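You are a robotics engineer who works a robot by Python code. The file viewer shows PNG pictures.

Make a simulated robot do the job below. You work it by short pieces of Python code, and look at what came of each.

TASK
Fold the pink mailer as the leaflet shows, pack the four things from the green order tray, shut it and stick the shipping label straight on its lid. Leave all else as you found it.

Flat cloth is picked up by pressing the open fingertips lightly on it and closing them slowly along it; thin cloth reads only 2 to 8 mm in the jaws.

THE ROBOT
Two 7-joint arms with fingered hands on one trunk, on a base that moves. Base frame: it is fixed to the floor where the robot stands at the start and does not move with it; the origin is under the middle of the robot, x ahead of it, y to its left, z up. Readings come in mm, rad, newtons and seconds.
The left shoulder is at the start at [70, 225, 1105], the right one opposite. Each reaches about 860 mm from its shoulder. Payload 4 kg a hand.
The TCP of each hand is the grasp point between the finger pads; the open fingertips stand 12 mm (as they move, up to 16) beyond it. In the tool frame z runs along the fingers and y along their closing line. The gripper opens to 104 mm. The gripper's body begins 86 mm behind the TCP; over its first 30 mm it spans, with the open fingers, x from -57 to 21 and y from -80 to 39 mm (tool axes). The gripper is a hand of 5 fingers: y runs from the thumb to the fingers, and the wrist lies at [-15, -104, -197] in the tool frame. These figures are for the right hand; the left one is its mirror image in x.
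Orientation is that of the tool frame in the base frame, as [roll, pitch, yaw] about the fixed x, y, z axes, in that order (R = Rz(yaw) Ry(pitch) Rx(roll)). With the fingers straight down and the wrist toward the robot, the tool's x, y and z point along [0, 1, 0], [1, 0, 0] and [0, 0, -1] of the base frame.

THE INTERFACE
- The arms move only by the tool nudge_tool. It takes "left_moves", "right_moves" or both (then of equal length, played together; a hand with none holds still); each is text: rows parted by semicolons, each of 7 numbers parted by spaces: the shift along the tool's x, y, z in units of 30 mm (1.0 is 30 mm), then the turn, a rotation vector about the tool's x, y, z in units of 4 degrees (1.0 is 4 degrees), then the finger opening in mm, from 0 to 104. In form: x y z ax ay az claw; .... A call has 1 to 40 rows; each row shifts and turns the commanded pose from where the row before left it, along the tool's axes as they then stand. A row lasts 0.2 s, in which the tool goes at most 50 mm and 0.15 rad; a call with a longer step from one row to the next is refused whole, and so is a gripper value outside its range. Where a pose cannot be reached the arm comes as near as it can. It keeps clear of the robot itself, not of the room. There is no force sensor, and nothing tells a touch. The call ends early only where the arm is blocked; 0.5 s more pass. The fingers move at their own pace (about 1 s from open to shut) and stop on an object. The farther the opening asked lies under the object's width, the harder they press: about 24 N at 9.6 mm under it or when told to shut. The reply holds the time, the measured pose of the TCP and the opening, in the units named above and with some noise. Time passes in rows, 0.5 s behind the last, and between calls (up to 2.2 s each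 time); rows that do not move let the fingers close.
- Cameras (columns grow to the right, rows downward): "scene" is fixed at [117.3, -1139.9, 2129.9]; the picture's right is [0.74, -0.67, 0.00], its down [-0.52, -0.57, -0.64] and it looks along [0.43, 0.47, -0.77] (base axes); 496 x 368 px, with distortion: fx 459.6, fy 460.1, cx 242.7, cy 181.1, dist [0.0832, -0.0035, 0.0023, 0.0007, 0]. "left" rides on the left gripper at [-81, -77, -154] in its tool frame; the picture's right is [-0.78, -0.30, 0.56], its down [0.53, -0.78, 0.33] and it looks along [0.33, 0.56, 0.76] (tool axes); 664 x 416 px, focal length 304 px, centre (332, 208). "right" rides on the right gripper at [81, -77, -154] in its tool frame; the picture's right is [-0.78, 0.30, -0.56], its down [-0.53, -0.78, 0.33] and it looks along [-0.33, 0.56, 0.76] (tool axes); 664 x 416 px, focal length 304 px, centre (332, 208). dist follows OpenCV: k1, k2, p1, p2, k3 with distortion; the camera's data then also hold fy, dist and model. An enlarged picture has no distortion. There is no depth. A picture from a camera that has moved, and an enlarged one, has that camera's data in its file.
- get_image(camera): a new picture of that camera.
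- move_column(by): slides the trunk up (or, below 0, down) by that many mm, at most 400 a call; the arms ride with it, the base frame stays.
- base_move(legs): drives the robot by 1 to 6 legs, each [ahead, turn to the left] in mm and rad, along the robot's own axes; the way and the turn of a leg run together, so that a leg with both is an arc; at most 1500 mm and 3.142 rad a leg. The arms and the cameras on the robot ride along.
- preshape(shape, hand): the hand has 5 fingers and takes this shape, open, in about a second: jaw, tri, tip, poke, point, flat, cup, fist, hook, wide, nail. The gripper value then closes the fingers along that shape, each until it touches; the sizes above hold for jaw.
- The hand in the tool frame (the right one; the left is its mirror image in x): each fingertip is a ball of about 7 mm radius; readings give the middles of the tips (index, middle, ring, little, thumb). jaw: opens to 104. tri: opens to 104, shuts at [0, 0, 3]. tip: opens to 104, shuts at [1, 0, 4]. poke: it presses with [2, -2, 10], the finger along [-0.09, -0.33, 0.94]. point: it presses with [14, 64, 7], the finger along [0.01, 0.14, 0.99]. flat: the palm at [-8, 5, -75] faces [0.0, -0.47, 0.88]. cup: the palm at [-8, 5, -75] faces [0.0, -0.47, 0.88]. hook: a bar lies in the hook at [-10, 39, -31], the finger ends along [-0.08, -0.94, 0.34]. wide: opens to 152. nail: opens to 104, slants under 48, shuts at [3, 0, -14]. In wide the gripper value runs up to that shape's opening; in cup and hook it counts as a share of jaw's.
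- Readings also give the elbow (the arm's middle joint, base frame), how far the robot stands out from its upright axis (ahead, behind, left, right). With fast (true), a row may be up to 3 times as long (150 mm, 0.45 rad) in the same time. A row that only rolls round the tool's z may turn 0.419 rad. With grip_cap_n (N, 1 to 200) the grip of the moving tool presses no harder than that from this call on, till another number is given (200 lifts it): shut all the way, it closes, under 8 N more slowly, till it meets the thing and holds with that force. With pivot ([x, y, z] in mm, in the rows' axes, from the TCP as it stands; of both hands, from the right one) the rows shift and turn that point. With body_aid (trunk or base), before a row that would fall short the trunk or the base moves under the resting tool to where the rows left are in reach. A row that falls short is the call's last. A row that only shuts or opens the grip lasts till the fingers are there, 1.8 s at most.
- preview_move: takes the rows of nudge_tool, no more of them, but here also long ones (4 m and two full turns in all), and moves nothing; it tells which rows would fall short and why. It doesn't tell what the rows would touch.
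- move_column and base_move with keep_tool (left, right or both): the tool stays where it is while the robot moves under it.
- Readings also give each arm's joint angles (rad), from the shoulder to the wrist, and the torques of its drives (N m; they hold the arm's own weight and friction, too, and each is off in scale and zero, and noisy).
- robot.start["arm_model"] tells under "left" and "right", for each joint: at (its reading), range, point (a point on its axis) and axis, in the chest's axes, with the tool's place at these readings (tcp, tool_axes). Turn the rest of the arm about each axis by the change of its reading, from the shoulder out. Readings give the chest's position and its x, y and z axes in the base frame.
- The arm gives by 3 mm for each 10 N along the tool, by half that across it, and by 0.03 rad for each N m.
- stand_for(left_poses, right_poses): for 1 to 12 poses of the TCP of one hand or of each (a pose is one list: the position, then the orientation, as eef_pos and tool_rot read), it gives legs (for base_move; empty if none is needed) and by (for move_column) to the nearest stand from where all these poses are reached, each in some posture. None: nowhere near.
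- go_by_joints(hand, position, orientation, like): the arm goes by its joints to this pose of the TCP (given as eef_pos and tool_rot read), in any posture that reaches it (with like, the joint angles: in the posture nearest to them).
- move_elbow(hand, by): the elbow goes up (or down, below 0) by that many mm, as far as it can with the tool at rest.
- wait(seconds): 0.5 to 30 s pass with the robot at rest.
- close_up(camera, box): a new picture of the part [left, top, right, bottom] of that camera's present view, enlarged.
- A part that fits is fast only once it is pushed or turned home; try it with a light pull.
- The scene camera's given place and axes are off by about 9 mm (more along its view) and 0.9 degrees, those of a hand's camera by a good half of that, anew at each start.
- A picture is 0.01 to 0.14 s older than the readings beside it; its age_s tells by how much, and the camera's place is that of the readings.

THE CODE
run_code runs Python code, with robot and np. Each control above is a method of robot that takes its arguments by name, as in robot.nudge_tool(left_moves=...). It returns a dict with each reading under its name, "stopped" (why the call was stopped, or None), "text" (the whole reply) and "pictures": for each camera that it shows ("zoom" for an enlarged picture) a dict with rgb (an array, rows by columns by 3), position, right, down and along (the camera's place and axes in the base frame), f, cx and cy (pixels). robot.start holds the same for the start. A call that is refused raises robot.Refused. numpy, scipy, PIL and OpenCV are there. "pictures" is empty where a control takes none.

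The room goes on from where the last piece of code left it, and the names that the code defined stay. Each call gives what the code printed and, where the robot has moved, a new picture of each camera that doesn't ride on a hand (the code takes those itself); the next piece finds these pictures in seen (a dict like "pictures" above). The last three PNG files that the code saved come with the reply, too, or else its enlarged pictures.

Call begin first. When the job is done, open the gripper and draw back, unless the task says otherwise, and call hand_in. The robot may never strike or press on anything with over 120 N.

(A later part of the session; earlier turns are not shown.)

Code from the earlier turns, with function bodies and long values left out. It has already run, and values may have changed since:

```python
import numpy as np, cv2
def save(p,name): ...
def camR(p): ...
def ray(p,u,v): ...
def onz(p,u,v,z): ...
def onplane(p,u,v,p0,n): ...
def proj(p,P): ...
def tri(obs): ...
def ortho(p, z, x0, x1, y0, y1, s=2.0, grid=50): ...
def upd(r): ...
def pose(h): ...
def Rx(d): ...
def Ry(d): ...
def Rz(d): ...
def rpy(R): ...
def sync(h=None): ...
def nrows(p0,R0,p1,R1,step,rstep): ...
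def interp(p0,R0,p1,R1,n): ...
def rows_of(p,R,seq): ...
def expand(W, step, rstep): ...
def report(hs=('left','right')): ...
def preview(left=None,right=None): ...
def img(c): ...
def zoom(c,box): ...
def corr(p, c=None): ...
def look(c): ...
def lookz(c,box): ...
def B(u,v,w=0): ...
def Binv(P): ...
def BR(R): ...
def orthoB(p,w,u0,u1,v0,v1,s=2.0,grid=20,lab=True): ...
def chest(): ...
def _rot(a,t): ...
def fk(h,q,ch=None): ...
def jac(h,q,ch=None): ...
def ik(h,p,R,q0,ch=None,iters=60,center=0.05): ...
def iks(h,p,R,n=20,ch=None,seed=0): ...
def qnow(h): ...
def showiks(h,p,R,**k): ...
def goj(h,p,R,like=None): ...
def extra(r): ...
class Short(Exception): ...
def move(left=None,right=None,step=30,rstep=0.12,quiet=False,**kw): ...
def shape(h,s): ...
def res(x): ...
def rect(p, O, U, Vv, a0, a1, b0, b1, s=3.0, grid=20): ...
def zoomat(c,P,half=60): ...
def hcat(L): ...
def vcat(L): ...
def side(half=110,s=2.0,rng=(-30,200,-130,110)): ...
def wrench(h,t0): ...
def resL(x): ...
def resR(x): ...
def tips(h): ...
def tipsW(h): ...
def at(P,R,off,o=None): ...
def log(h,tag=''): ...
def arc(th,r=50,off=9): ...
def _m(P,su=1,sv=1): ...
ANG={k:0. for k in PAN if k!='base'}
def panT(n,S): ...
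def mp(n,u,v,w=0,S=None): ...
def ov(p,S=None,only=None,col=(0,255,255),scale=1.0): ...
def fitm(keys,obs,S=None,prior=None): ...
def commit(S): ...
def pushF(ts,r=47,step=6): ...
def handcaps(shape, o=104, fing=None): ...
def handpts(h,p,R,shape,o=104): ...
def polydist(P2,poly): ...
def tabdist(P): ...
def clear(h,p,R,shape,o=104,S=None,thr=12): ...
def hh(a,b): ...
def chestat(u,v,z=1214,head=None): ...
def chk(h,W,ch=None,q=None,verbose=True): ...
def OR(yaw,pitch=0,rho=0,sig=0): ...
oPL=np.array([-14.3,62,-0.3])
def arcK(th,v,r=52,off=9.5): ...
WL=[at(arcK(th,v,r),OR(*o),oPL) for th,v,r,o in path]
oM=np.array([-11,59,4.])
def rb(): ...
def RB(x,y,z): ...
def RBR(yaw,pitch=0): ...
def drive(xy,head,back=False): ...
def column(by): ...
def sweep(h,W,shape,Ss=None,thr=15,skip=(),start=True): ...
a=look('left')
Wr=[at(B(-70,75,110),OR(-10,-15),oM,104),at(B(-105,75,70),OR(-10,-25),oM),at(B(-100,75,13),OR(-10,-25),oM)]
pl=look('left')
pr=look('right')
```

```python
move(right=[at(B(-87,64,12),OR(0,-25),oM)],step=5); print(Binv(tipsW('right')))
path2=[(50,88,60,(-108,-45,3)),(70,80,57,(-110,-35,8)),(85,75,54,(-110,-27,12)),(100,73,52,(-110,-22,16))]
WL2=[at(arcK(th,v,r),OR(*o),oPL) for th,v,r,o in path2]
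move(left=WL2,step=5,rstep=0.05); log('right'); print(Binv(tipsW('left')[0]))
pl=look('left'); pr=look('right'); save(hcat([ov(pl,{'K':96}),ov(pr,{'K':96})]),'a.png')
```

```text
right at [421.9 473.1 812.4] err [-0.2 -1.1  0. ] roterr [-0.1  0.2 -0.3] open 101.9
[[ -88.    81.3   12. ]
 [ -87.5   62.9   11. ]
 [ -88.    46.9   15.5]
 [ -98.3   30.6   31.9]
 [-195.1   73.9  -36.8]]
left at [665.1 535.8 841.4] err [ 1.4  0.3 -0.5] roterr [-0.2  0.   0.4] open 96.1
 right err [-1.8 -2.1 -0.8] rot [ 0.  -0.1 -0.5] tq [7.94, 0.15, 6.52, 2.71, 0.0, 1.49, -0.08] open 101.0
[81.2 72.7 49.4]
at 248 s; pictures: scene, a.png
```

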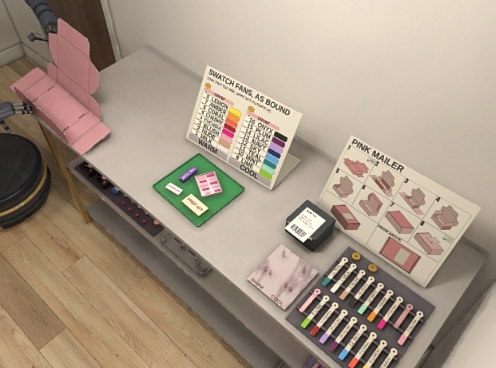

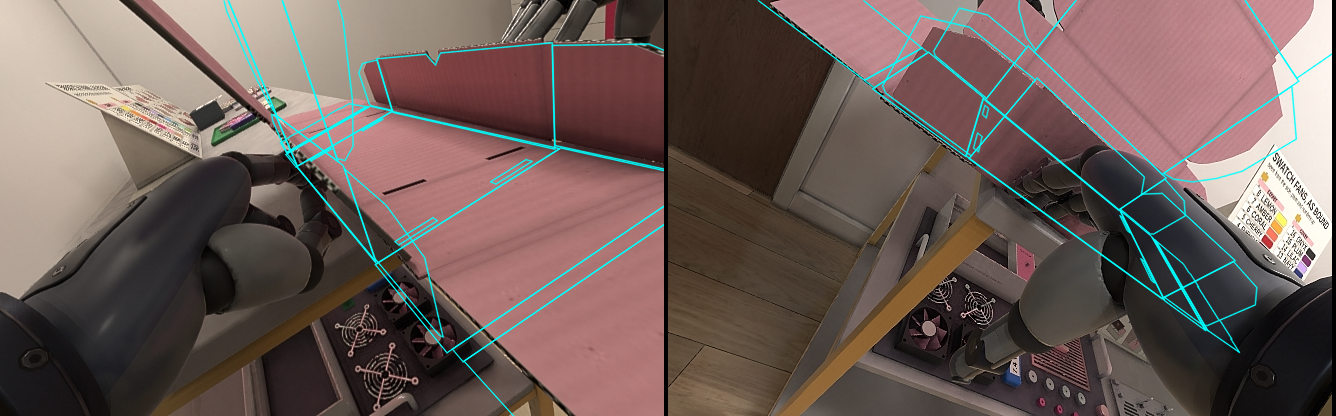

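```python
S=fitm(['du','dv','dw','pitch','roll','K'],[(pl,'base',(41,114.5),(404,187)),(pl,'base',(-41,114.5),(505,153)),(pl,'base',(-77,118),(556,149)),(pl,'eKL',(81,189),(429,277)),(pr,'lid',(299,-109.5),(614,67)),(pr,'wR',(272,-173.5),(614,116)),(pr,'base',(-77,118),(302,158))],{'K':85,'pitch':-7,'dw':10})
sc=lookz('scene',[0,0,165,160])
save(vcat([hcat([ov(pl,S),ov(pr,S)]),ov(sc,S)]),'a.png')
```

```text
{'du': -0.8, 'dv': -1.4, 'dw': 11.6, 'pitch': -13.7, 'roll': 3.9, 'K': 66.3} res mm [ 2.   4.7  3.2  4.3 -2.3 -3.7 -2.5 -4.2  0.4 -6.2 -1.2  5.2  1.2  0.3]
at 249 s; pictures: a.png
```

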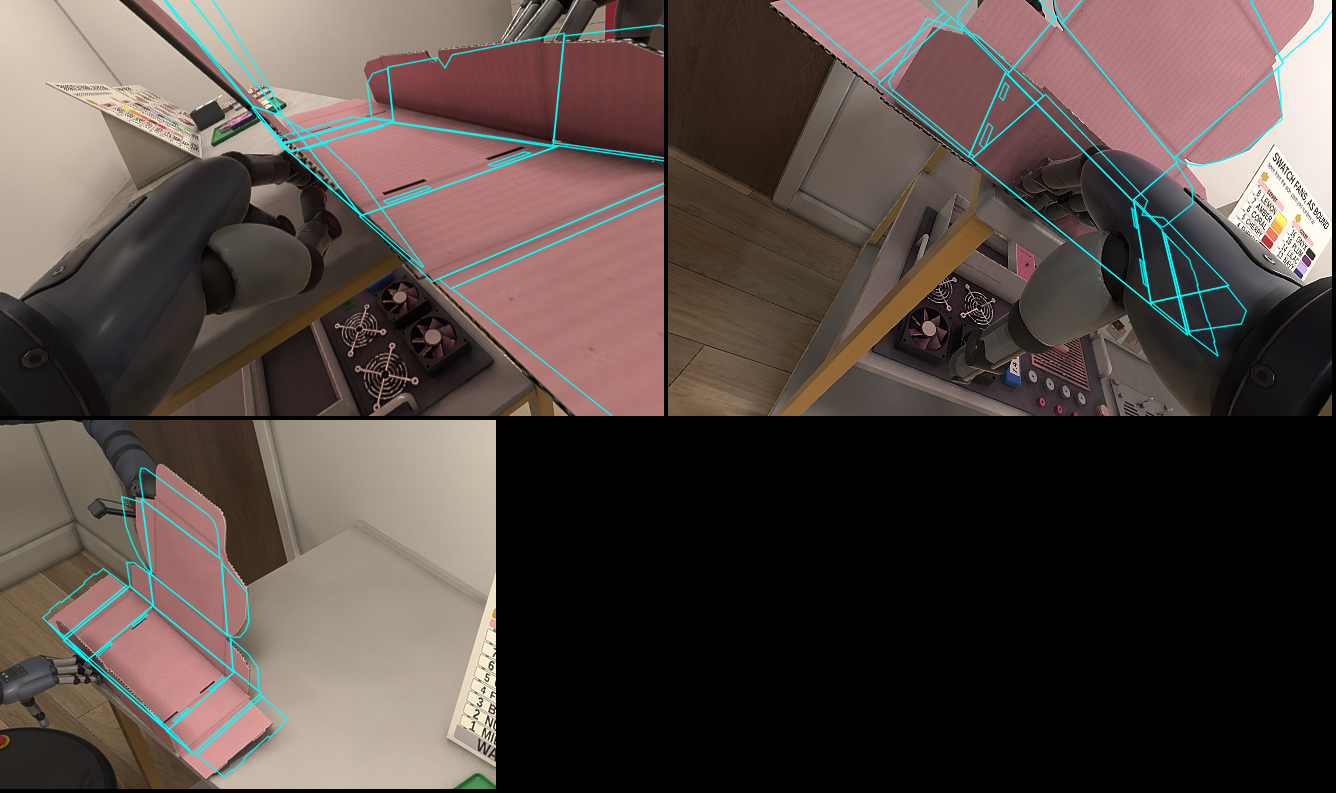

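```python
move(left=WL2[::-1][1:]+[at(arcK(36,96,58),OR(-106,-45,3),oPL)],step=5,rstep=0.05)
move(right=[at(B(-105,64,20),OR(0,-25),oM),at(B(-105,64,110),OR(0,-15),oM),(B(-57,55,110),OR(0),104)],step=15)
ANG['K']=44
pl=look('left'); pr=look('right'); save(hcat([ov(pl),ov(pr)]),'a.png')
for K in (125,130,135,140): print(K,clear('right',B(-57,55,12),OR(0),'jaw',104,{'K':K},thr=10))
```

```text
left at [712.1 551.6 800.9] err [-1.1  1.2 -0.9] roterr [-0.1 -0.2 -0.4] open 96.1
right at [508.3 459.2 931.1] err [ 0.  -0.1 -0.6] roterr [ 0.   0.3 -0.2] open 103.2
125 F/th0:0 base/f1_2:0 base/f0_2:2 table/f1_2:2 table/f0_2:4 base/f2_2:4 table/f2_2:6
130 F/th0:0 base/f1_2:0 base/f0_2:2 table/f1_2:2 table/f0_2:4 base/f2_2:4 lid/palm:6 table/f2_2:6
135 tuck/wrist:-14 lid/palm:-6 lid/wrist:-2 lid/f1_0:-2 F/th0:0 base/f1_2:0 base/f0_2:2 table/f1_2:2
140 tuck/wrist:-38 lid/wrist:-15 lid/palm:-14 tuck/bracket:-11 lid/f3_0:-9 F/th0:0 base/f1_2:0 base/f0_2:2
at 257 s; pictures: scene, a.png
```

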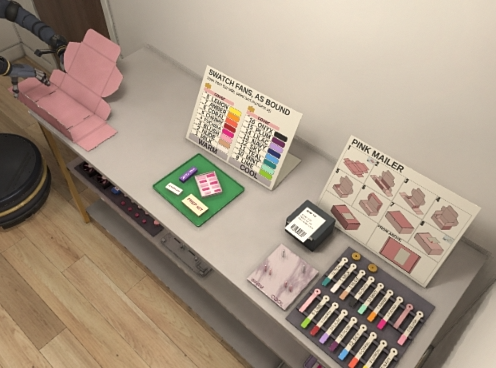

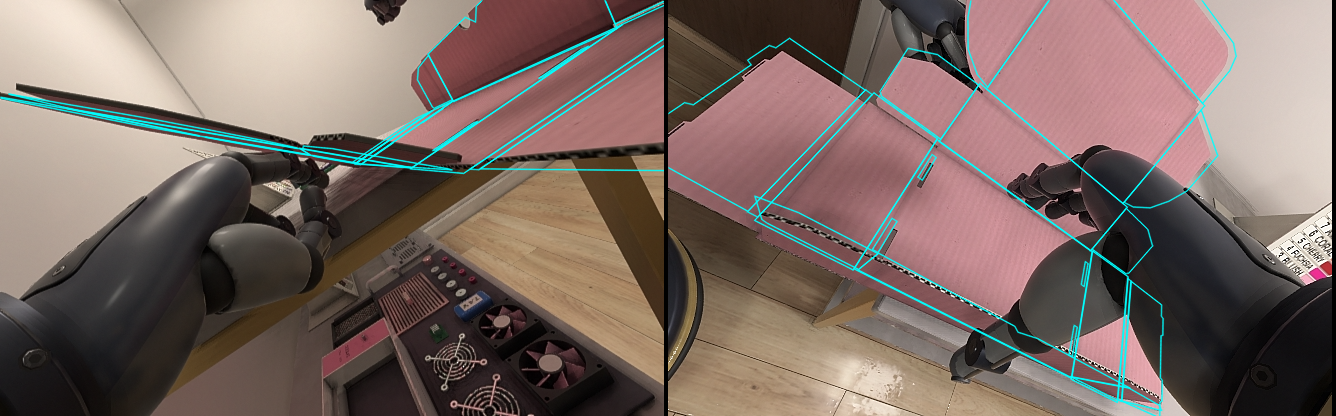

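```python
S=fitm(['du','dv','da','K'],[(pr,'base',(41,114.5),(257,177)),(pr,'iL',(72,272.5),(113,52)),(pr,'oL',(78,194.5),(200,102)),(pr,'lid',(299,-109.5),(532,110)),(pr,'wR',(272,-173.5),(549,162)),(pl,'eFR',(-132,-190.5),(413,69))])
save(hcat([ov(pl,S),ov(pr,S)]),'a.png')
```

```text
{'du': -11.3, 'dv': -5.0, 'da': 0.9, 'K': 42.7} res mm [-0.2  1.5  0.  -2.6  1.   1.7  2.7  1.1 -2.3 -3.4 12.8 15.4]
at 257 s; pictures: a.png
```

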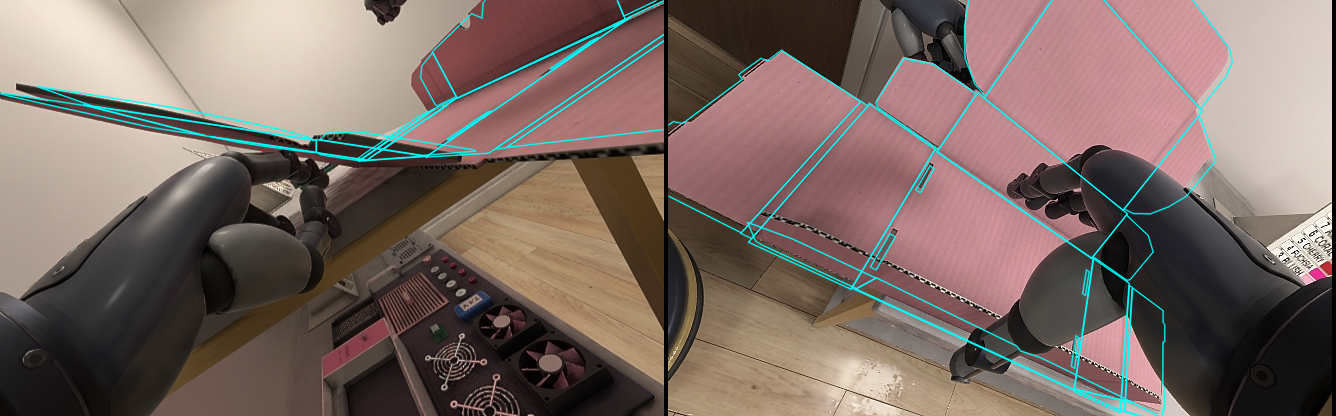

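```python
za=lookz('right',[60,30,420,330]); zb=lookz('left',[380,0,664,190]); sc=lookz('scene',[0,15,165,160])
save(za,'a.png'); save(zb,'b.png'); save(sc,'c.png')
```

```text
at 257 s; pictures: a.png, b.png, c.png
```

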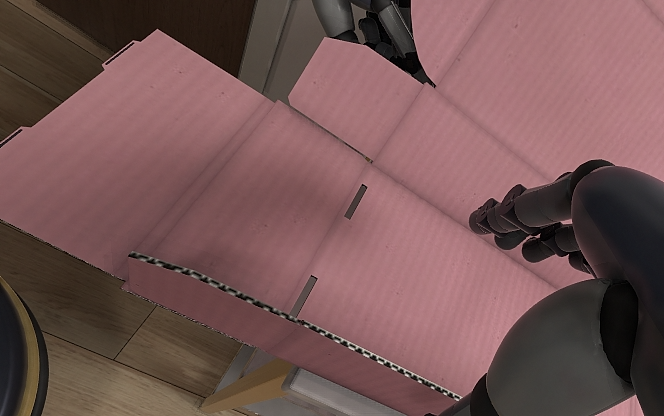

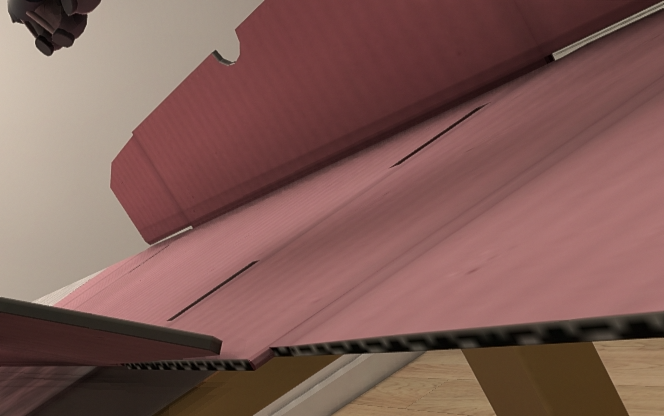

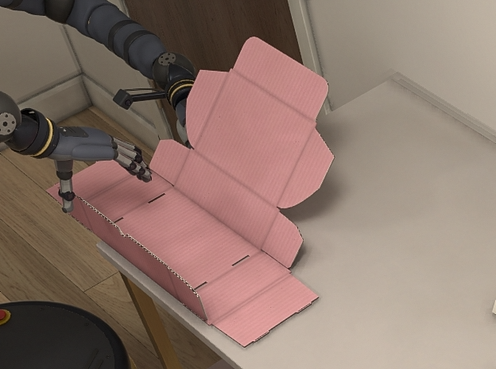

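```python
O=[(za,'base',(41,114.5),(356,201)),(za,'base',(-25,114.5),(315,277)),(za,'iL',(72,272.5),(157,29)),(za,'oL',(78,194.5),(279,99)),(za,'oL',(-78,194.5),(122,290)),(za,'eFL',(-132,190.5),(130,254)),(za,'K',(150,118),(425,84)),(za,'eKL',(132,190.5),(325,38)),
(zb,'base',(41,114.5),(213,290)),(zb,'base',(-41,114.5),(438,136)),(zb,'F',(-149.5,11),(237,29)),(zb,'F',(-149.5,-118),(132,133)),(zb,'eFR',(-132,-190.5),(111,162)),(zb,'eFR',(-80,-187),(150,243)),(zb,'oL',(78,194.5),(252,360))]
S=fitm(['du','dv','dw','da','pitch','roll','K','F'],O)
save(hcat([ov(za,S),ov(zb,S)]),'a.png'); save(ov(sc,S),'b.png')
```

```text
{'du': -2.8, 'dv': -5.7, 'dw': 1.0, 'da': 1.9, 'pitch': -1.3, 'roll': -1.4, 'K': 29.3, 'F': 93.7} res mm [ 2.2 -0.9  0.6  0.1  2.4 -0.5  1.3 -0.2  1.  -0.3 -0.5 -1.  -0.7 -1.5  1.3  0.8  1.7 -0.4  3.3  1.1  2.1 -1.9 -0.  -6.3 -1.8 12.9 -1.  -5.7  2.3 -0.2]
at 257 s; pictures: a.png, b.png
```

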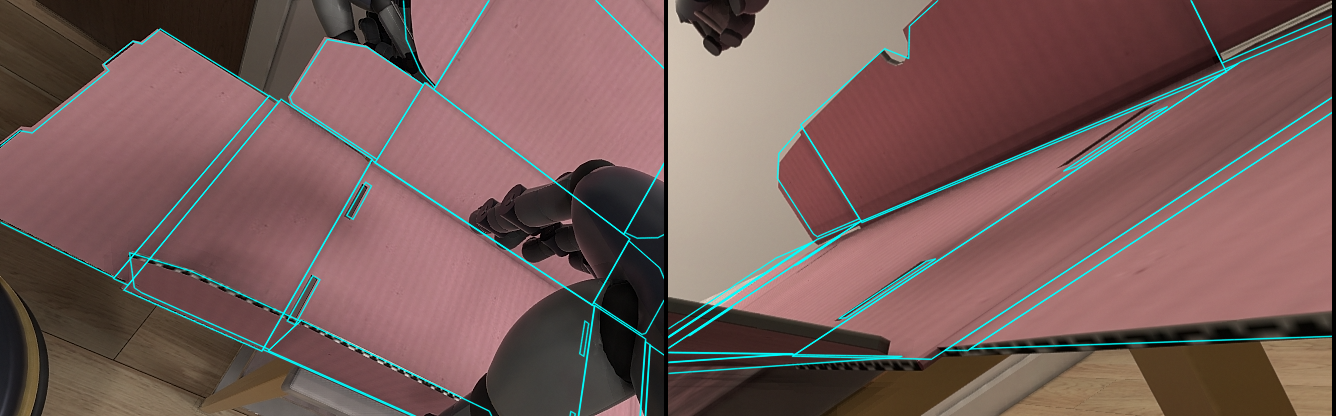

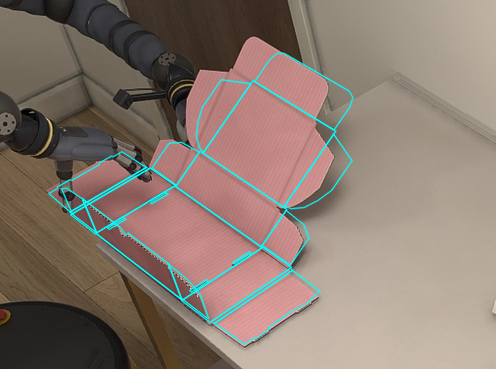

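```python
O2=[o for o in O if o[1] not in('K','eKL','eFR')]
S=fitm(['du','dv','da','oL','F'],O2); commit(S)
move(right=[(B(-58,55,60),OR(0),104),(B(-58,55,20),OR(0),104)],step=12); move(right=[(B(-58,55,4),OR(0),104)],step=4); log('right'); print(Binv(tipsW('right')))
pr=look('right'); save(ov(pr,scale=1.5),'a.png')
```

```text
{'du': -1.2, 'dv': -5.7, 'da': 2.4, 'oL': -1.5, 'F': 91.5} res mm [ 2.4 -1.8  1.7 -0.7  0.4 -0.4  0.3 -0.5  1.3 -0.4  0.8 -0.5  1.1 -1.1  0.8 -1.6 -0.4 -1.3 -1.2 -2.   3.1 -0.6]
right at [503.9 450.1 841.8] err [-0.4 -0.7  0.1] roterr [ 0.2  0.1 -0.1] open 103.2
right at [506.1 451.2 830.8] err [1.8 0.4 5.1] roterr [-0.1 -1.4 -0.2] open 102.0
 right err [1.8 0.4 5.1] rot [-0.1 -1.4 -0.2] tq [7.03, -1.85, 2.21, 0.36, -0.03, -0.62, -0.06] open 102.0
[[   0.4   60.6    8.1]
 [   2.4   43.8    7.7]
 [   3.4   27.9   11.3]
 [   0.7   12.    29.5]
 [-115.5   55.2    4.7]]
at 260 s; pictures: scene, a.png
```

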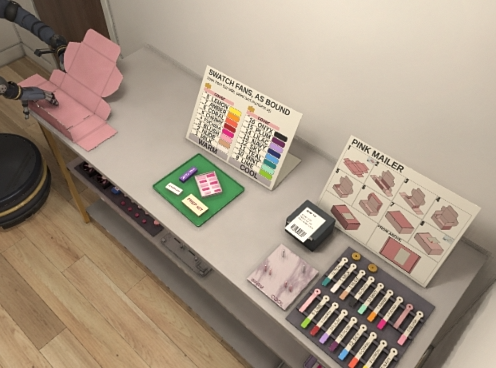

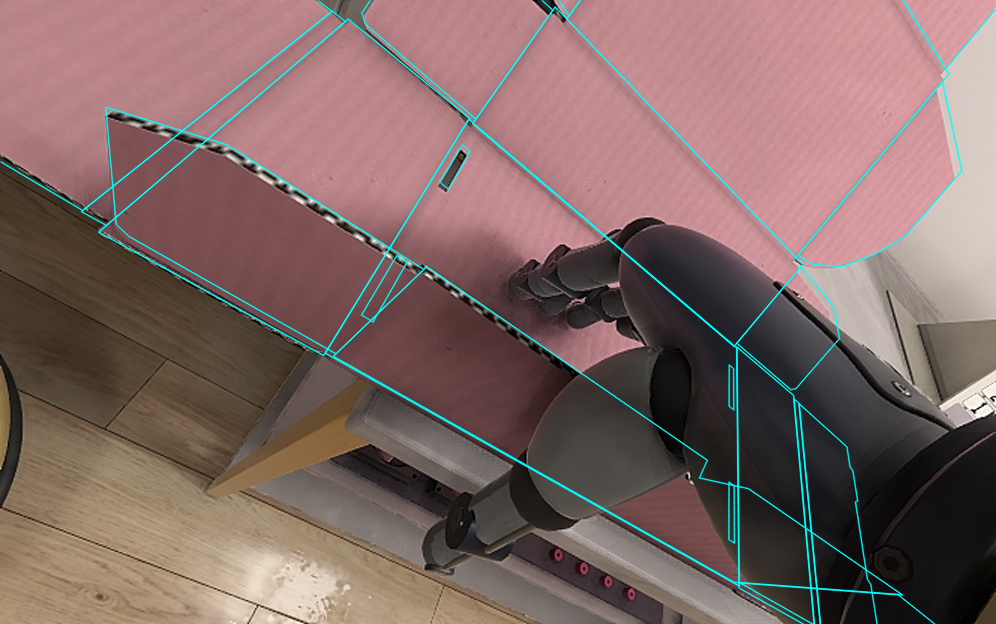

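```python
move(right=[(B(-58,55,1),OR(0),104)],step=4,quiet=True)
path2=[(45,90,58,(-108,-45,3)),(70,80,56,(-110,-35,8)),(85,75,55,(-110,-27,12)),(100,73,54,(-110,-22,16)),(115,71,54,(-110,-19,17)),(128,70,54,(-110,-16,16))]
WL2=[at(arcK(th,v,r),OR(*o),oPL) for th,v,r,o in path2]
move(left=WL2[:4],step=5,rstep=0.05); log('right'); print(Binv(tipsW('left')[0]))
a=look('left')
move(left=WL2[4:],step=4,rstep=0.05); log('right'); print(Binv(tipsW('left')[0]))
pl=look('left'); pr=look('right'); save(vcat([hcat([ov(a,{'K':96}),ov(pl,{'K':124})]),ov(pr,{'K':124})]),'a.png')
```

```text
left at [658.1 536.7 844. ] err [1.  3.1 0.2] roterr [ 0.1 -0.   0.3] open 0.3
 right err [0.6 0.4 9.2] rot [-0.1 -2.2 -0.1] tq [5.75, -4.01, 1.38, -0.27, 0.0, -1.06, -0.16] open 103.1
[78.7 75.3 53.8]
left at [634.9 533.4 845.6] err [1.  3.1 2.5] roterr [-0.4  0.1  0.1] open 0.3
 right err [0.5 0.2 9.5] rot [-0.1 -2.2 -0.3] tq [5.6, -4.62, 1.43, 0.31, 0.04, -0.96, -0.11] open 103.2
[53.8 72.1 49.9]
at 267 s; pictures: scene, a.png
```

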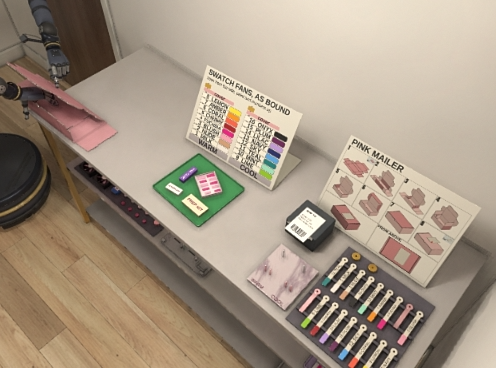

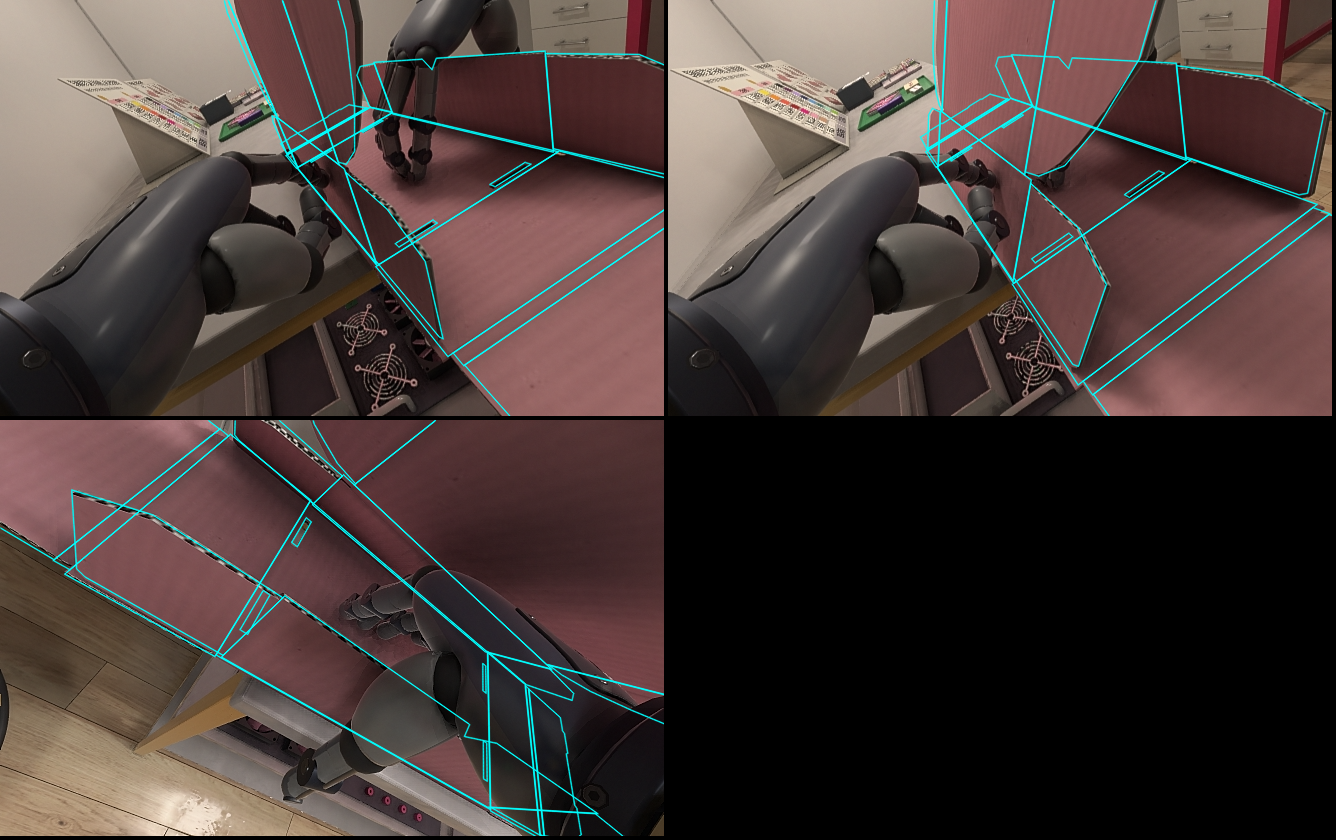

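```python
move(left=[at(arcK(137,70,54),OR(-110,-15,14),oPL)],step=3,rstep=0.05); log('right'); print(Binv(tipsW('left')[0]))
a=look('left')
move(left=WL2[::-1][:4]+[at(arcK(70,80,56),OR(-110,-30,8),oPL)],step=7,rstep=0.06)
pl=look('left'); pr=look('right'); save(vcat([hcat([ov(a,{'K':132}),ov(pl,{'K':90})]),ov(pr,{'K':90})]),'a.png')
```

```text
left at [628.2 533.2 842.9] err [0.3 3.3 2.5] roterr [-0.2 -0.   0.4] open 0.3
 right err [0.4 0.4 9.1] rot [-0.3 -2.1 -0.3] tq [5.83, -4.14, 1.61, 0.16, 0.06, -0.97, -0.14] open 103.1
[45.3 72.9 45.3]
left at [684.8 541.3 836.4] err [-1.7  1.3  1.7] roterr [-0.1 -0.1 -0.4] open 95.9
at 271 s; pictures: scene, a.png
```

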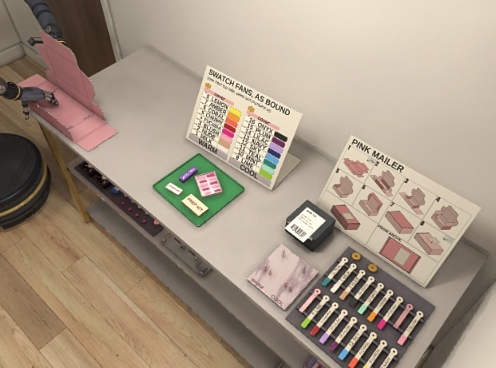

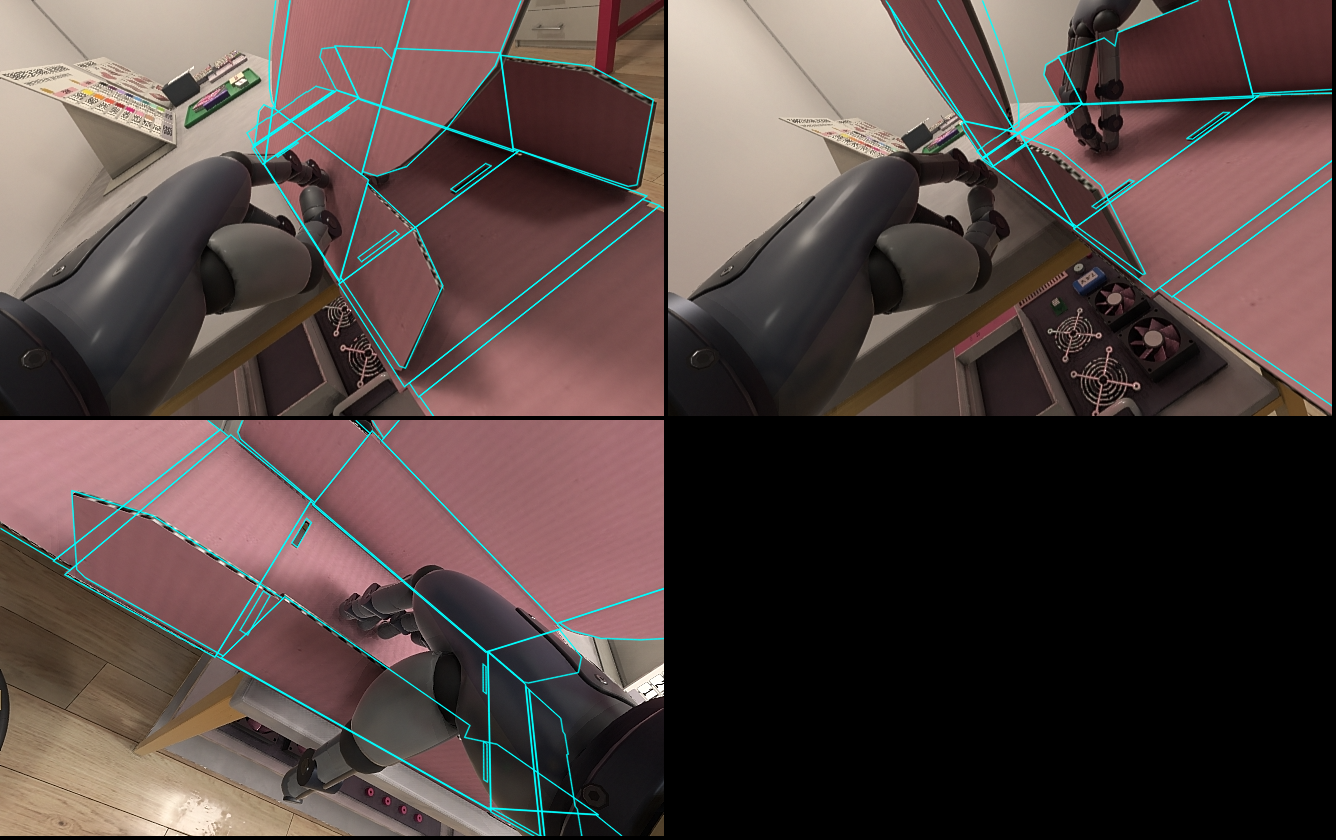

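```python
ANG['K']=89.
def earpt(su,sv,ph,r=52,w=30,off=9.5):
    t=np.radians(ph); return B(su*(77-r*np.sin(t)+off*np.cos(t)),sv*(118+r*np.cos(t)+off*np.sin(t)),w)
hold=[(B(-58,55,25),OR(0),104),(B(-58,-5,25),OR(0),104),(B(-58,-5,3),OR(0),104)]
sweep('right',hold,'jaw'); print(preview(right=hold))
phs=[-12,0,25,50,75,100,120,137]
WK=[at(B(115,130,40),OR(-105,-25,5),oPL)]+[at(earpt(1,1,ph),OR(np.interp(ph,[0,137],[-100,-70]),-20),oPL) for ph in phs]
SK=[{'eKL':0}]+[{'eKL':max(0,ph)} for ph in phs]
sweep('left',WK,'point',SK,skip=('f0_2',)); chk('left',WK); print(hh((WK[-1][0],WK[-1][1],'point'),(hold[-1][0],hold[-1][1],'jaw',104)))
WF=[at(earpt(-1,1,ph),OR(np.interp(ph,[0,137],[-60,-100]),-20),oPL) for ph in phs]
SF=[{'eFL':max(0,ph),'eKL':90} for ph in phs]
sweep('left',WF,'point',SF,skip=('f0_2',),start=False); chk('left',WF); print([hh((w[0],w[1],'point'),(hold[-1][0],hold[-1][1],'jaw',104)) for w in WF])
```

```text
0 base/f1_2:2 base/f0_2:2 table/f1_2:4 table/f0_2:4 base/f2_2:6 F/th0:6 table/f2_2:8 base/f1_1:9 base/f0_1:10
1 F/th0:9 base/f1_2:14 base/f0_2:14
2 base/f1_2:-8 base/f0_2:-8 table/f1_2:-6 table/f0_2:-6 base/f2_2:-4 table/f2_2:-2 base/f1_1:-1 base/f0_1:0 table/f1_1:1
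every row is in reach
right fingertips at the last pose, as now bent (base frame): [[566.0, 402.0, 821.0], [570.0, 385.0, 820.0], [571.0, 369.0, 824.0], [571.0, 353.0, 843.0], [451.0, 384.0, 822.0]]
0 
1 eKL/f0_1:10 eKL/f0_0:13
2 eKL/f0_1:-0 eKL/f0_0:3 eKL/th2:11
3 eKL/f0_1:-1 eKL/f0_0:4 eKL/th2:13
4 eKL/f0_1:-0 eKL/f0_0:9
5 eKL/f0_1:0 eKL/f0_0:13
6 eKL/f0_1:1
7 eKL/f0_1:1 wL/palm:15
8 eKL/f0_1:1 wL/palm:6 wL/f3_0:10 eKL/f3_0:14 eKL/f0_0:14 K/f3_0:14 eKL/f3_1:15 wL/f2_0:15 K/f3_1:15
   [1.6, 1.0, -2.09, 1.94, -0.1, -0.08, 1.63] e 0.0 m 0.48 elbowB [301. 611. 281.]
   [1.28, 1.12, -1.69, 2.17, 0.57, -0.46, 0.82] e 0.0 m 0.34 elbowB [296. 653. 236.]
   [1.08, 1.11, -1.47, 2.2, 0.61, -0.54, 0.71] e 0.0 m 0.31 elbowB [290. 660. 209.]
   [0.9, 1.03, -1.31, 2.29, 0.41, -0.76, 0.87] e 0.0 m 0.22 elbowB [281. 649. 174.]
   [0.82, 0.9, -1.25, 2.33, 0.28, -0.99, 0.97] e 0.0 m 0.18 elbowB [267. 622. 139.]
   [0.79, 0.75, -1.23, 2.32, 0.18, -1.18, 1.03] e 0.0 m 0.20 elbowB [248. 585. 110.]
   [0.79, 0.62, -1.24, 2.26, 0.11, -1.32, 1.08] e 0.0 m 0.25 elbowB [229. 550.  92.]
   [0.8, 0.53, -1.24, 2.2, 0.07, -1.4, 1.12] e 0.0 m 0.31 elbowB [215. 527.  85.]
   [0.81, 0.48, -1.24, 2.14, 0.05, -1.45, 1.14] e 0.0 m 0.37 elbowB [206. 512.  82.]
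f0_2-f0_1:77
0 eFL/f0_1:1 eFL/f0_0:8
1 eFL/f0_1:1 eFL/f0_0:9
2 eFL/f0_1:1 eFL/f0_0:13
3 eFL/f0_1:1
4 eFL/f0_1:1
5 eFL/f0_1:0 eKL/f3_0:6 eKL/f3_1:7 eKL/f2_0:8 eKL/f2_1:8 eKL/f1_0:10 eKL/f1_1:10 eFL/f0_0:14
6 eKL/f2_0:-10 eKL/f2_1:-9 eKL/f3_0:-8 eKL/f3_1:-7 eFL/f0_1:0 eKL/f1_0:0 eKL/f1_1:1 eFL/f0_0:12
   [1.33, -0.03, -1.91, 2.23, 0.35, -2.01, 2.08] e 29.1 m 0.00 elbowB [123. 343. 199.]
   [1.28, 0.03, -1.89, 2.26, 0.29, -2.01, 2.02] e 33.3 m 0.00 elbowB [135. 355. 186.]
   [1.05, 0.27, -1.72, 2.35, 0.0, -1.91, 1.61] e 0.0 m 0.09 elbowB [183. 430. 122.]
   [0.88, 0.45, -1.51, 2.38, -0.05, -1.66, 1.33] e 0.0 m 0.14 elbowB [207. 496.  92.]
   [0.87, 0.57, -1.41, 2.34, 0.06, -1.4, 1.18] e 0.0 m 0.17 elbowB [228. 527. 101.]
   [0.89, 0.62, -1.35, 2.26, 0.19, -1.18, 1.05] e 0.0 m 0.25 elbowB [239. 538. 112.]
   [0.9, 0.63, -1.31, 2.18, 0.31, -1.04, 0.91] e 0.0 m 0.34 elbowB [241. 536. 117.]
   [0.92, 0.61, -1.29, 2.11, 0.41, -0.94, 0.79] e 0.0 m 0.41 elbowB [240. 530. 119.]
['f0_0-cam:115', 'f0_0-cam:120', 'f0_0-cam:129', 'f0_0-cam:133', 'f0_1-palm:119', 'f0_1-palm:98', 'f0_1-palm:80', 'f0_1-palm:68']
at 271 s; pictures: scene
```

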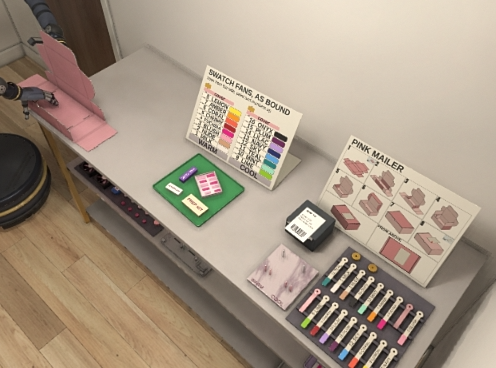

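```python
move(right=hold[:2],step=8,quiet=True); move(right=hold[2:],step=4)
WF=[at(B(125,150,60),OR(-105,-25,5),oPL),at(B(110,190,100),OR(-95,-22),oPL),at(B(50,190,110),OR(-90,-20),oPL),at(B(-60,172,110),OR(-85,-15),oPL),at(B(-100,168,95),OR(-80,-12),oPL)]+[at(earpt(-1,1,ph),OR(np.interp(ph,[0,137],[-80,-100]),np.interp(ph,[0,50],[-12,-20])),oPL) for ph in phs]
SF=[{'eFL':0}]*5+[{'eFL':max(0,ph)} for ph in phs]
sweep('left',WF,'point',SF,skip=('f0_2',)); chk('left',WF); print(preview(left=WF))
```

```text
right at [510.8 389.8 832.8] err [ 0.5 -1.3  8.1] roterr [-0.1 -1.3 -0.2] open 101.9
0 
1 
2 
3 
4 
5 eFL/f1_0:7 eFL/f1_1:8 eFL/f0_1:11 eFL/f0_0:12 eFL/f2_0:12 eFL/f2_1:13
6 eFL/f0_1:0 eFL/f0_0:2 eFL/f1_0:11 eFL/f1_1:11
7 eFL/f0_1:0 eFL/f0_0:4 eFL/f1_0:11 eFL/f1_1:11
8 eFL/f0_1:1 eFL/f0_0:9
9 eFL/f0_1:1 eFL/f0_0:14
10 eFL/f0_1:1
11 eFL/f0_1:0 eFL/f0_0:14
12 eFL/f0_1:0 eFL/f0_0:12
   [1.7, 1.07, -2.17, 1.99, -0.15, -0.05, 1.69] e 0.0 m 0.40 elbowB [301. 634. 302.]
   [1.4, 1.24, -1.65, 2.33, 0.64, -0.57, 0.88] e 0.0 m 0.18 elbowB [294. 691. 267.]
   [1.21, 1.06, -1.42, 2.5, 0.51, -1.0, 1.08] e 0.0 m 0.02 elbowB [296. 636. 230.]
   [1.54, 0.5, -1.7, 2.5, 0.54, -1.48, 1.58] e 0.0 m 0.02 elbowB [253. 452. 279.]
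   [1.77, 0.2, -1.86, 2.42, 0.68, -1.52, 1.94] e 0.0 m 0.09 elbowB [189. 382. 349.]
   [1.43, 0.26, -1.88, 2.36, 0.39, -1.61, 1.79] e 0.0 m 0.15 elbowB [202. 393. 238.]
   [1.38, 0.32, -1.85, 2.38, 0.36, -1.6, 1.72] e 0.0 m 0.13 elbowB [214. 409. 224.]
   [1.11, 0.51, -1.67, 2.41, 0.15, -1.51, 1.42] e 0.0 m 0.10 elbowB [237. 480. 157.]
   [0.93, 0.63, -1.51, 2.39, 0.06, -1.31, 1.21] e 0.0 m 0.13 elbowB [244. 536. 124.]
   [0.89, 0.68, -1.4, 2.32, 0.16, -1.16, 1.08] e 0.0 m 0.19 elbowB [248. 553. 124.]
   [0.89, 0.67, -1.34, 2.23, 0.27, -1.04, 0.95] e 0.0 m 0.28 elbowB [248. 551. 124.]
   [0.89, 0.64, -1.3, 2.16, 0.34, -0.98, 0.86] e 0.0 m 0.36 elbowB [244. 542. 121.]
   [0.89, 0.6, -1.28, 2.1, 0.4, -0.94, 0.78] e 0.0 m 0.41 elbowB [238. 532. 118.]
left hand would fall short: row 4 (row 4: joint 4 at its end (1 is at the shoulder); short by 97.0 mm and 0.105 rad; another posture of the arm reaches the last pose; with body_aid the robot looks for a place from which the rows are in reach)
left fingertips at the last pose, as now bent (base frame): [[524.0, 486.0, 850.0], [554.0, 568.0, 882.0], [570.0, 572.0, 885.0], [582.0, 572.0, 889.0], [524.0, 525.0, 865.0]]
at 275 s; pictures: scene
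```

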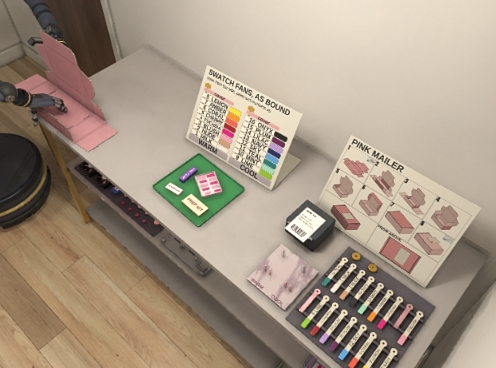

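```python
move(left=WF[:2]+[at(B(80,215,125),OR(-95,-22),oPL)],step=20)
move(right=[(B(-58,-5,110),OR(0),104)],step=15)
r=upd(robot.base_move(legs=[[-110,0]])); extra(r); sync()
move(right=[(B(-58,-5,110),OR(0),104),(B(-58,-5,20),OR(0),104)],step=15); move(right=hold[2:],step=4)
WF=WF[3:]; SF=SF[3:]
sweep('left',WF,'point',SF,skip=('f0_2',)); chk('left',WF+WK); print(preview(left=WF))
pl=look('left'); pr=look('right'); save(hcat([ov(pl),ov(pr)]),'a.png')
```

```text
left at [637.8 682.5 921.2] err [-1.3  1.1 -2. ] roterr [-0.1 -0.1 -0.4] open 95.9
right at [510.4 389.9 929.8] err [ 0.1 -1.2 -1.9] roterr [ 0.2  0.2 -0.2] open 102.9
right at [509.1 392.4 843.6] err [-1.2  1.3  1.9] roterr [-0.  -0.1 -0.1] open 102.9
right at [509.2 393.6 831.4] err [-1.1  2.5  6.7] roterr [-0.2 -1.2 -0.1] open 102.0
0 
1 
2 eFL/f1_0:7 eFL/f1_1:8 eFL/f0_1:11 eFL/f0_0:12 eFL/f2_0:12 eFL/f2_1:13
3 eFL/f0_1:0 eFL/f0_0:2 eFL/f1_0:11 eFL/f1_1:11
4 eFL/f0_1:0 eFL/f0_0:4 eFL/f1_0:11 eFL/f1_1:11
5 eFL/f0_1:1 eFL/f0_0:9
6 eFL/f0_1:1 eFL/f0_0:14
7 eFL/f0_1:1
8 eFL/f0_1:0 eFL/f0_0:14
9 eFL/f0_1:0 eFL/f0_0:12
   [1.53, 0.57, -1.63, 2.16, 0.63, -1.17, 1.31] e 0.0 m 0.35 elbowB [203. 566. 274.]
   [1.53, 0.38, -1.65, 2.13, 0.64, -1.36, 1.46] e 0.0 m 0.39 elbowB [170. 515. 272.]
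   [1.28, 0.39, -1.62, 2.08, 0.42, -1.35, 1.38] e 0.0 m 0.44 elbowB [165. 529. 197.]
   [1.23, 0.43, -1.57, 2.09, 0.41, -1.35, 1.33] e 0.0 m 0.42 elbowB [170. 541. 185.]
   [1.12, 0.54, -1.48, 2.1, 0.33, -1.21, 1.19] e 0.0 m 0.41 elbowB [182. 581. 160.]
   [1.02, 0.61, -1.39, 2.06, 0.29, -1.04, 1.06] e 0.0 m 0.45 elbowB [187. 611. 143.]
   [1.01, 0.61, -1.33, 1.97, 0.4, -0.92, 0.91] e 0.0 m 0.55 elbowB [188. 614. 142.]
   [1.02, 0.58, -1.3, 1.86, 0.51, -0.82, 0.75] e 0.0 m 0.66 elbowB [184. 604. 143.]
   [1.03, 0.54, -1.28, 1.77, 0.61, -0.77, 0.62] e 0.0 m 0.75 elbowB [178. 591. 141.]
   [1.03, 0.5, -1.26, 1.7, 0.68, -0.74, 0.52] e 0.0 m 0.81 elbowB [171. 580. 139.]
   [1.03, 0.78, -1.2, 1.48, 1.71, -0.47, -0.48] e 0.0 m 1.04 elbowB [211. 658. 165.]
   [1.07, 0.88, -1.3, 1.75, 1.12, -0.52, 0.15] e 0.0 m 0.76 elbowB [222. 686. 185.]
   [1.02, 0.88, -1.24, 1.79, 1.06, -0.56, 0.18] e 0.0 m 0.73 elbowB [219. 689. 174.]
   [0.93, 0.83, -1.16, 1.9, 0.74, -0.68, 0.49] e 0.0 m 0.62 elbowB [209. 684. 152.]
   [0.87, 0.74, -1.11, 1.95, 0.53, -0.85, 0.67] e 0.0 m 0.56 elbowB [194. 666. 127.]
   [0.84, 0.62, -1.1, 1.94, 0.38, -0.99, 0.79] e 0.0 m 0.57 elbowB [176. 638. 109.]
   [0.86, 0.51, -1.11, 1.89, 0.27, -1.1, 0.88] e 0.0 m 0.62 elbowB [158. 608.  99.]
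   [0.88, 0.44, -1.13, 1.83, 0.21, -1.16, 0.95] e 0.0 m 0.69 elbowB [147. 586.  99.]
   [0.91, 0.4, -1.15, 1.77, 0.18, -1.19, 1.01] e 0.0 m 0.75 elbowB [140. 570. 102.]
every row is in reach
left fingertips at the last pose, as now bent (base frame): [[524.0, 486.0, 853.0], [554.0, 569.0, 884.0], [569.0, 572.0, 887.0], [581.0, 573.0, 891.0], [523.0, 526.0, 867.0]]
at 286 s; pictures: scene, a.png
```

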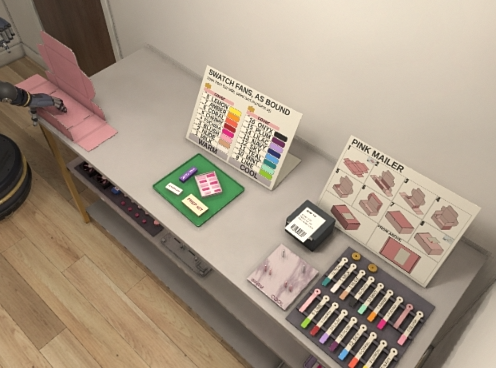

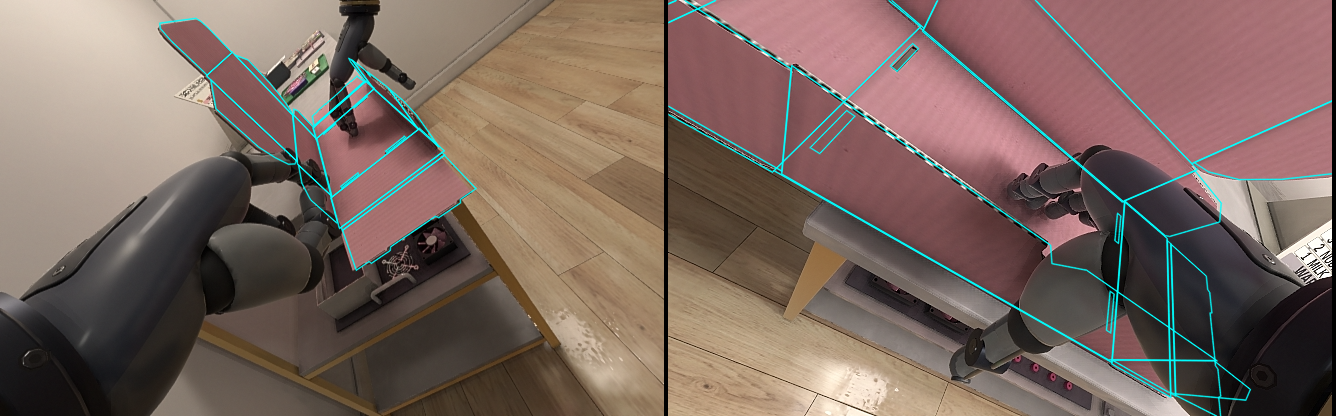

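```python
move(left=WF[:3],step=20)
move(left=WF[3:6],step=7); a=look('left')
move(left=WF[6:],step=7); b=look('left'); b2=look('right'); print(Binv(tipsW('left')[0]))
move(left=[WF[-2],WF[-3],at(B(-20,150,45),OR(-95,-20),oPL),at(B(-20,175,110),OR(-95,-20),oPL)],step=12)
pl=look('left'); save(vcat([hcat([ov(a,{'eFL':50}),ov(b,{'eFL':135})]),hcat([ov(b2,{'eFL':135}),ov(pl,{'eFL':90})])]),'a.png')
```

```text
left at [450.9 624.  838.9] err [-0.6  3.6  0.4] roterr [ 0.1 -0.2 -0.1] open 95.9
left at [511.9 617.  830.4] err [-2.3  1.9  0.2] roterr [ 0.3 -0.2  0.1] open 95.9
left at [542.1 543.6 830.8] err [-0.9  2.2  0.6] roterr [-0.3 -0.1 -0. ] open 95.9
[-35.2  88.2  30.7]
left at [542.8 633.6 911.7] err [-0.8  1.2  1.5] roterr [-0.2 -0.2  0.1] open 95.9
at 298 s; pictures: scene, a.png
```

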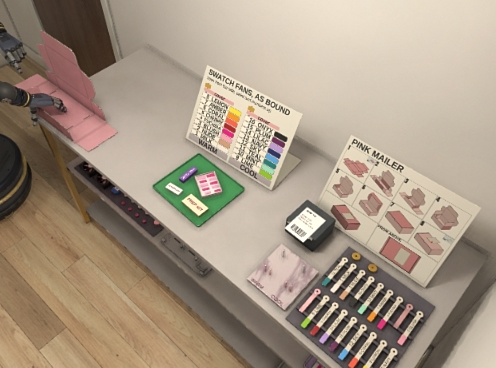

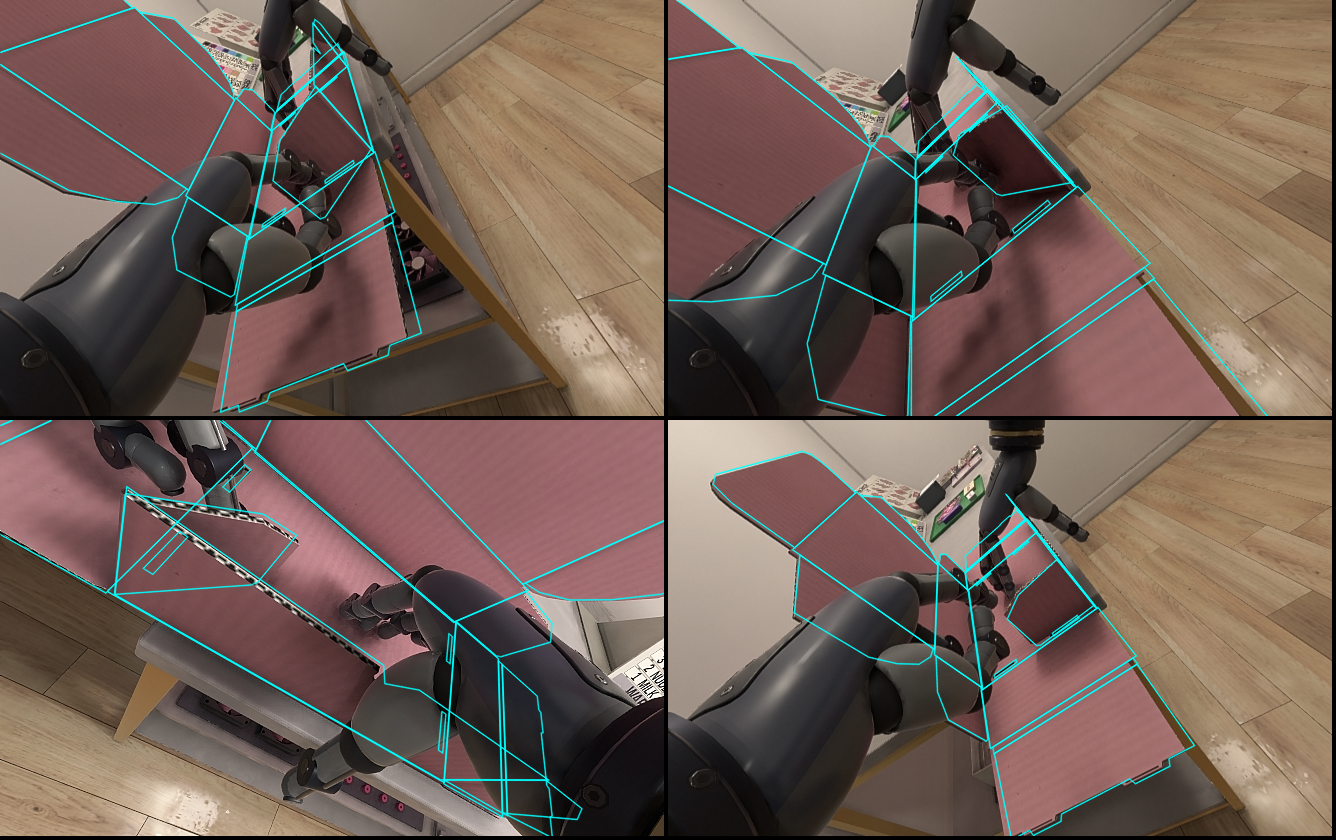

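```python
ANG['eFL']=91.
WK=[at(B(10,215,95),OR(-95,-20),oPL),at(B(105,215,70),OR(-100,-20),oPL),at(B(102,185,40),OR(-100,-20),oPL)]+[at(earpt(1,1,ph),OR(np.interp(ph,[0,137],[-100,-75]),-22),oPL) for ph in phs]
SK=[{'eKL':0}]*3+[{'eKL':max(0,ph)} for ph in phs]
sweep('left',WK,'point',SK,skip=('f0_2',)); print(preview(left=WK))
move(left=WK[:4],step=20)
move(left=WK[4:],step=7); b=look('left'); b2=look('right'); print(Binv(tipsW('left')[0]))
move(left=[WK[-2],WK[-3],at(B(20,150,45),OR(-85,-22),oPL),at(B(0,200,110),OR(-90,-15),oPL)],step=12)
pl=look('left'); pr=look('right'); save(vcat([hcat([ov(b,{'eKL':137}),ov(b2,{'eKL':137})]),hcat([ov(pr,{'eKL':90}),ov(pl,{'eKL':90})])]),'a.png')
```

```text
0 
1 
2 eKL/f0_1:15
3 eKL/f0_1:10 eKL/f0_0:13
4 eKL/f0_1:-0 eKL/f0_0:3 eKL/th2:12
5 eKL/f0_1:-0 eKL/f0_0:5 eKL/th2:13
6 eKL/f0_1:0 eKL/f0_0:10
7 eKL/f0_1:1 eKL/f0_0:14
8 eKL/f0_1:1
9 eKL/f0_1:1 wL/palm:13
10 eKL/f0_1:1 wL/palm:3 wL/f3_0:7 wL/f2_0:10 eKL/f3_0:10 K/f3_0:11 eKL/f3_1:11 K/f3_1:11 eKL/f2_0:13
every row is in reach
left fingertips at the last pose, as now bent (base frame): [[593.0, 493.0, 852.0], [585.0, 582.0, 880.0], [597.0, 591.0, 884.0], [608.0, 597.0, 887.0], [576.0, 529.0, 865.0]]
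left at [665.1 635.  827.8] err [-0.8  1.1 -0.4] roterr [ 0.  -0.4 -0. ] open 95.9
left at [585.8 551.9 827.9] err [-0.5  1.8 -0.3] roterr [-0.3 -0.2 -0.1] open 0.0
[33.7 86.3 30.9]
left at [555.1 665.  915.8] err [-0.6  3.1  0.4] roterr [ 0.  -0.2  0. ] open 96.2
at 311 s; pictures: scene, a.png
```

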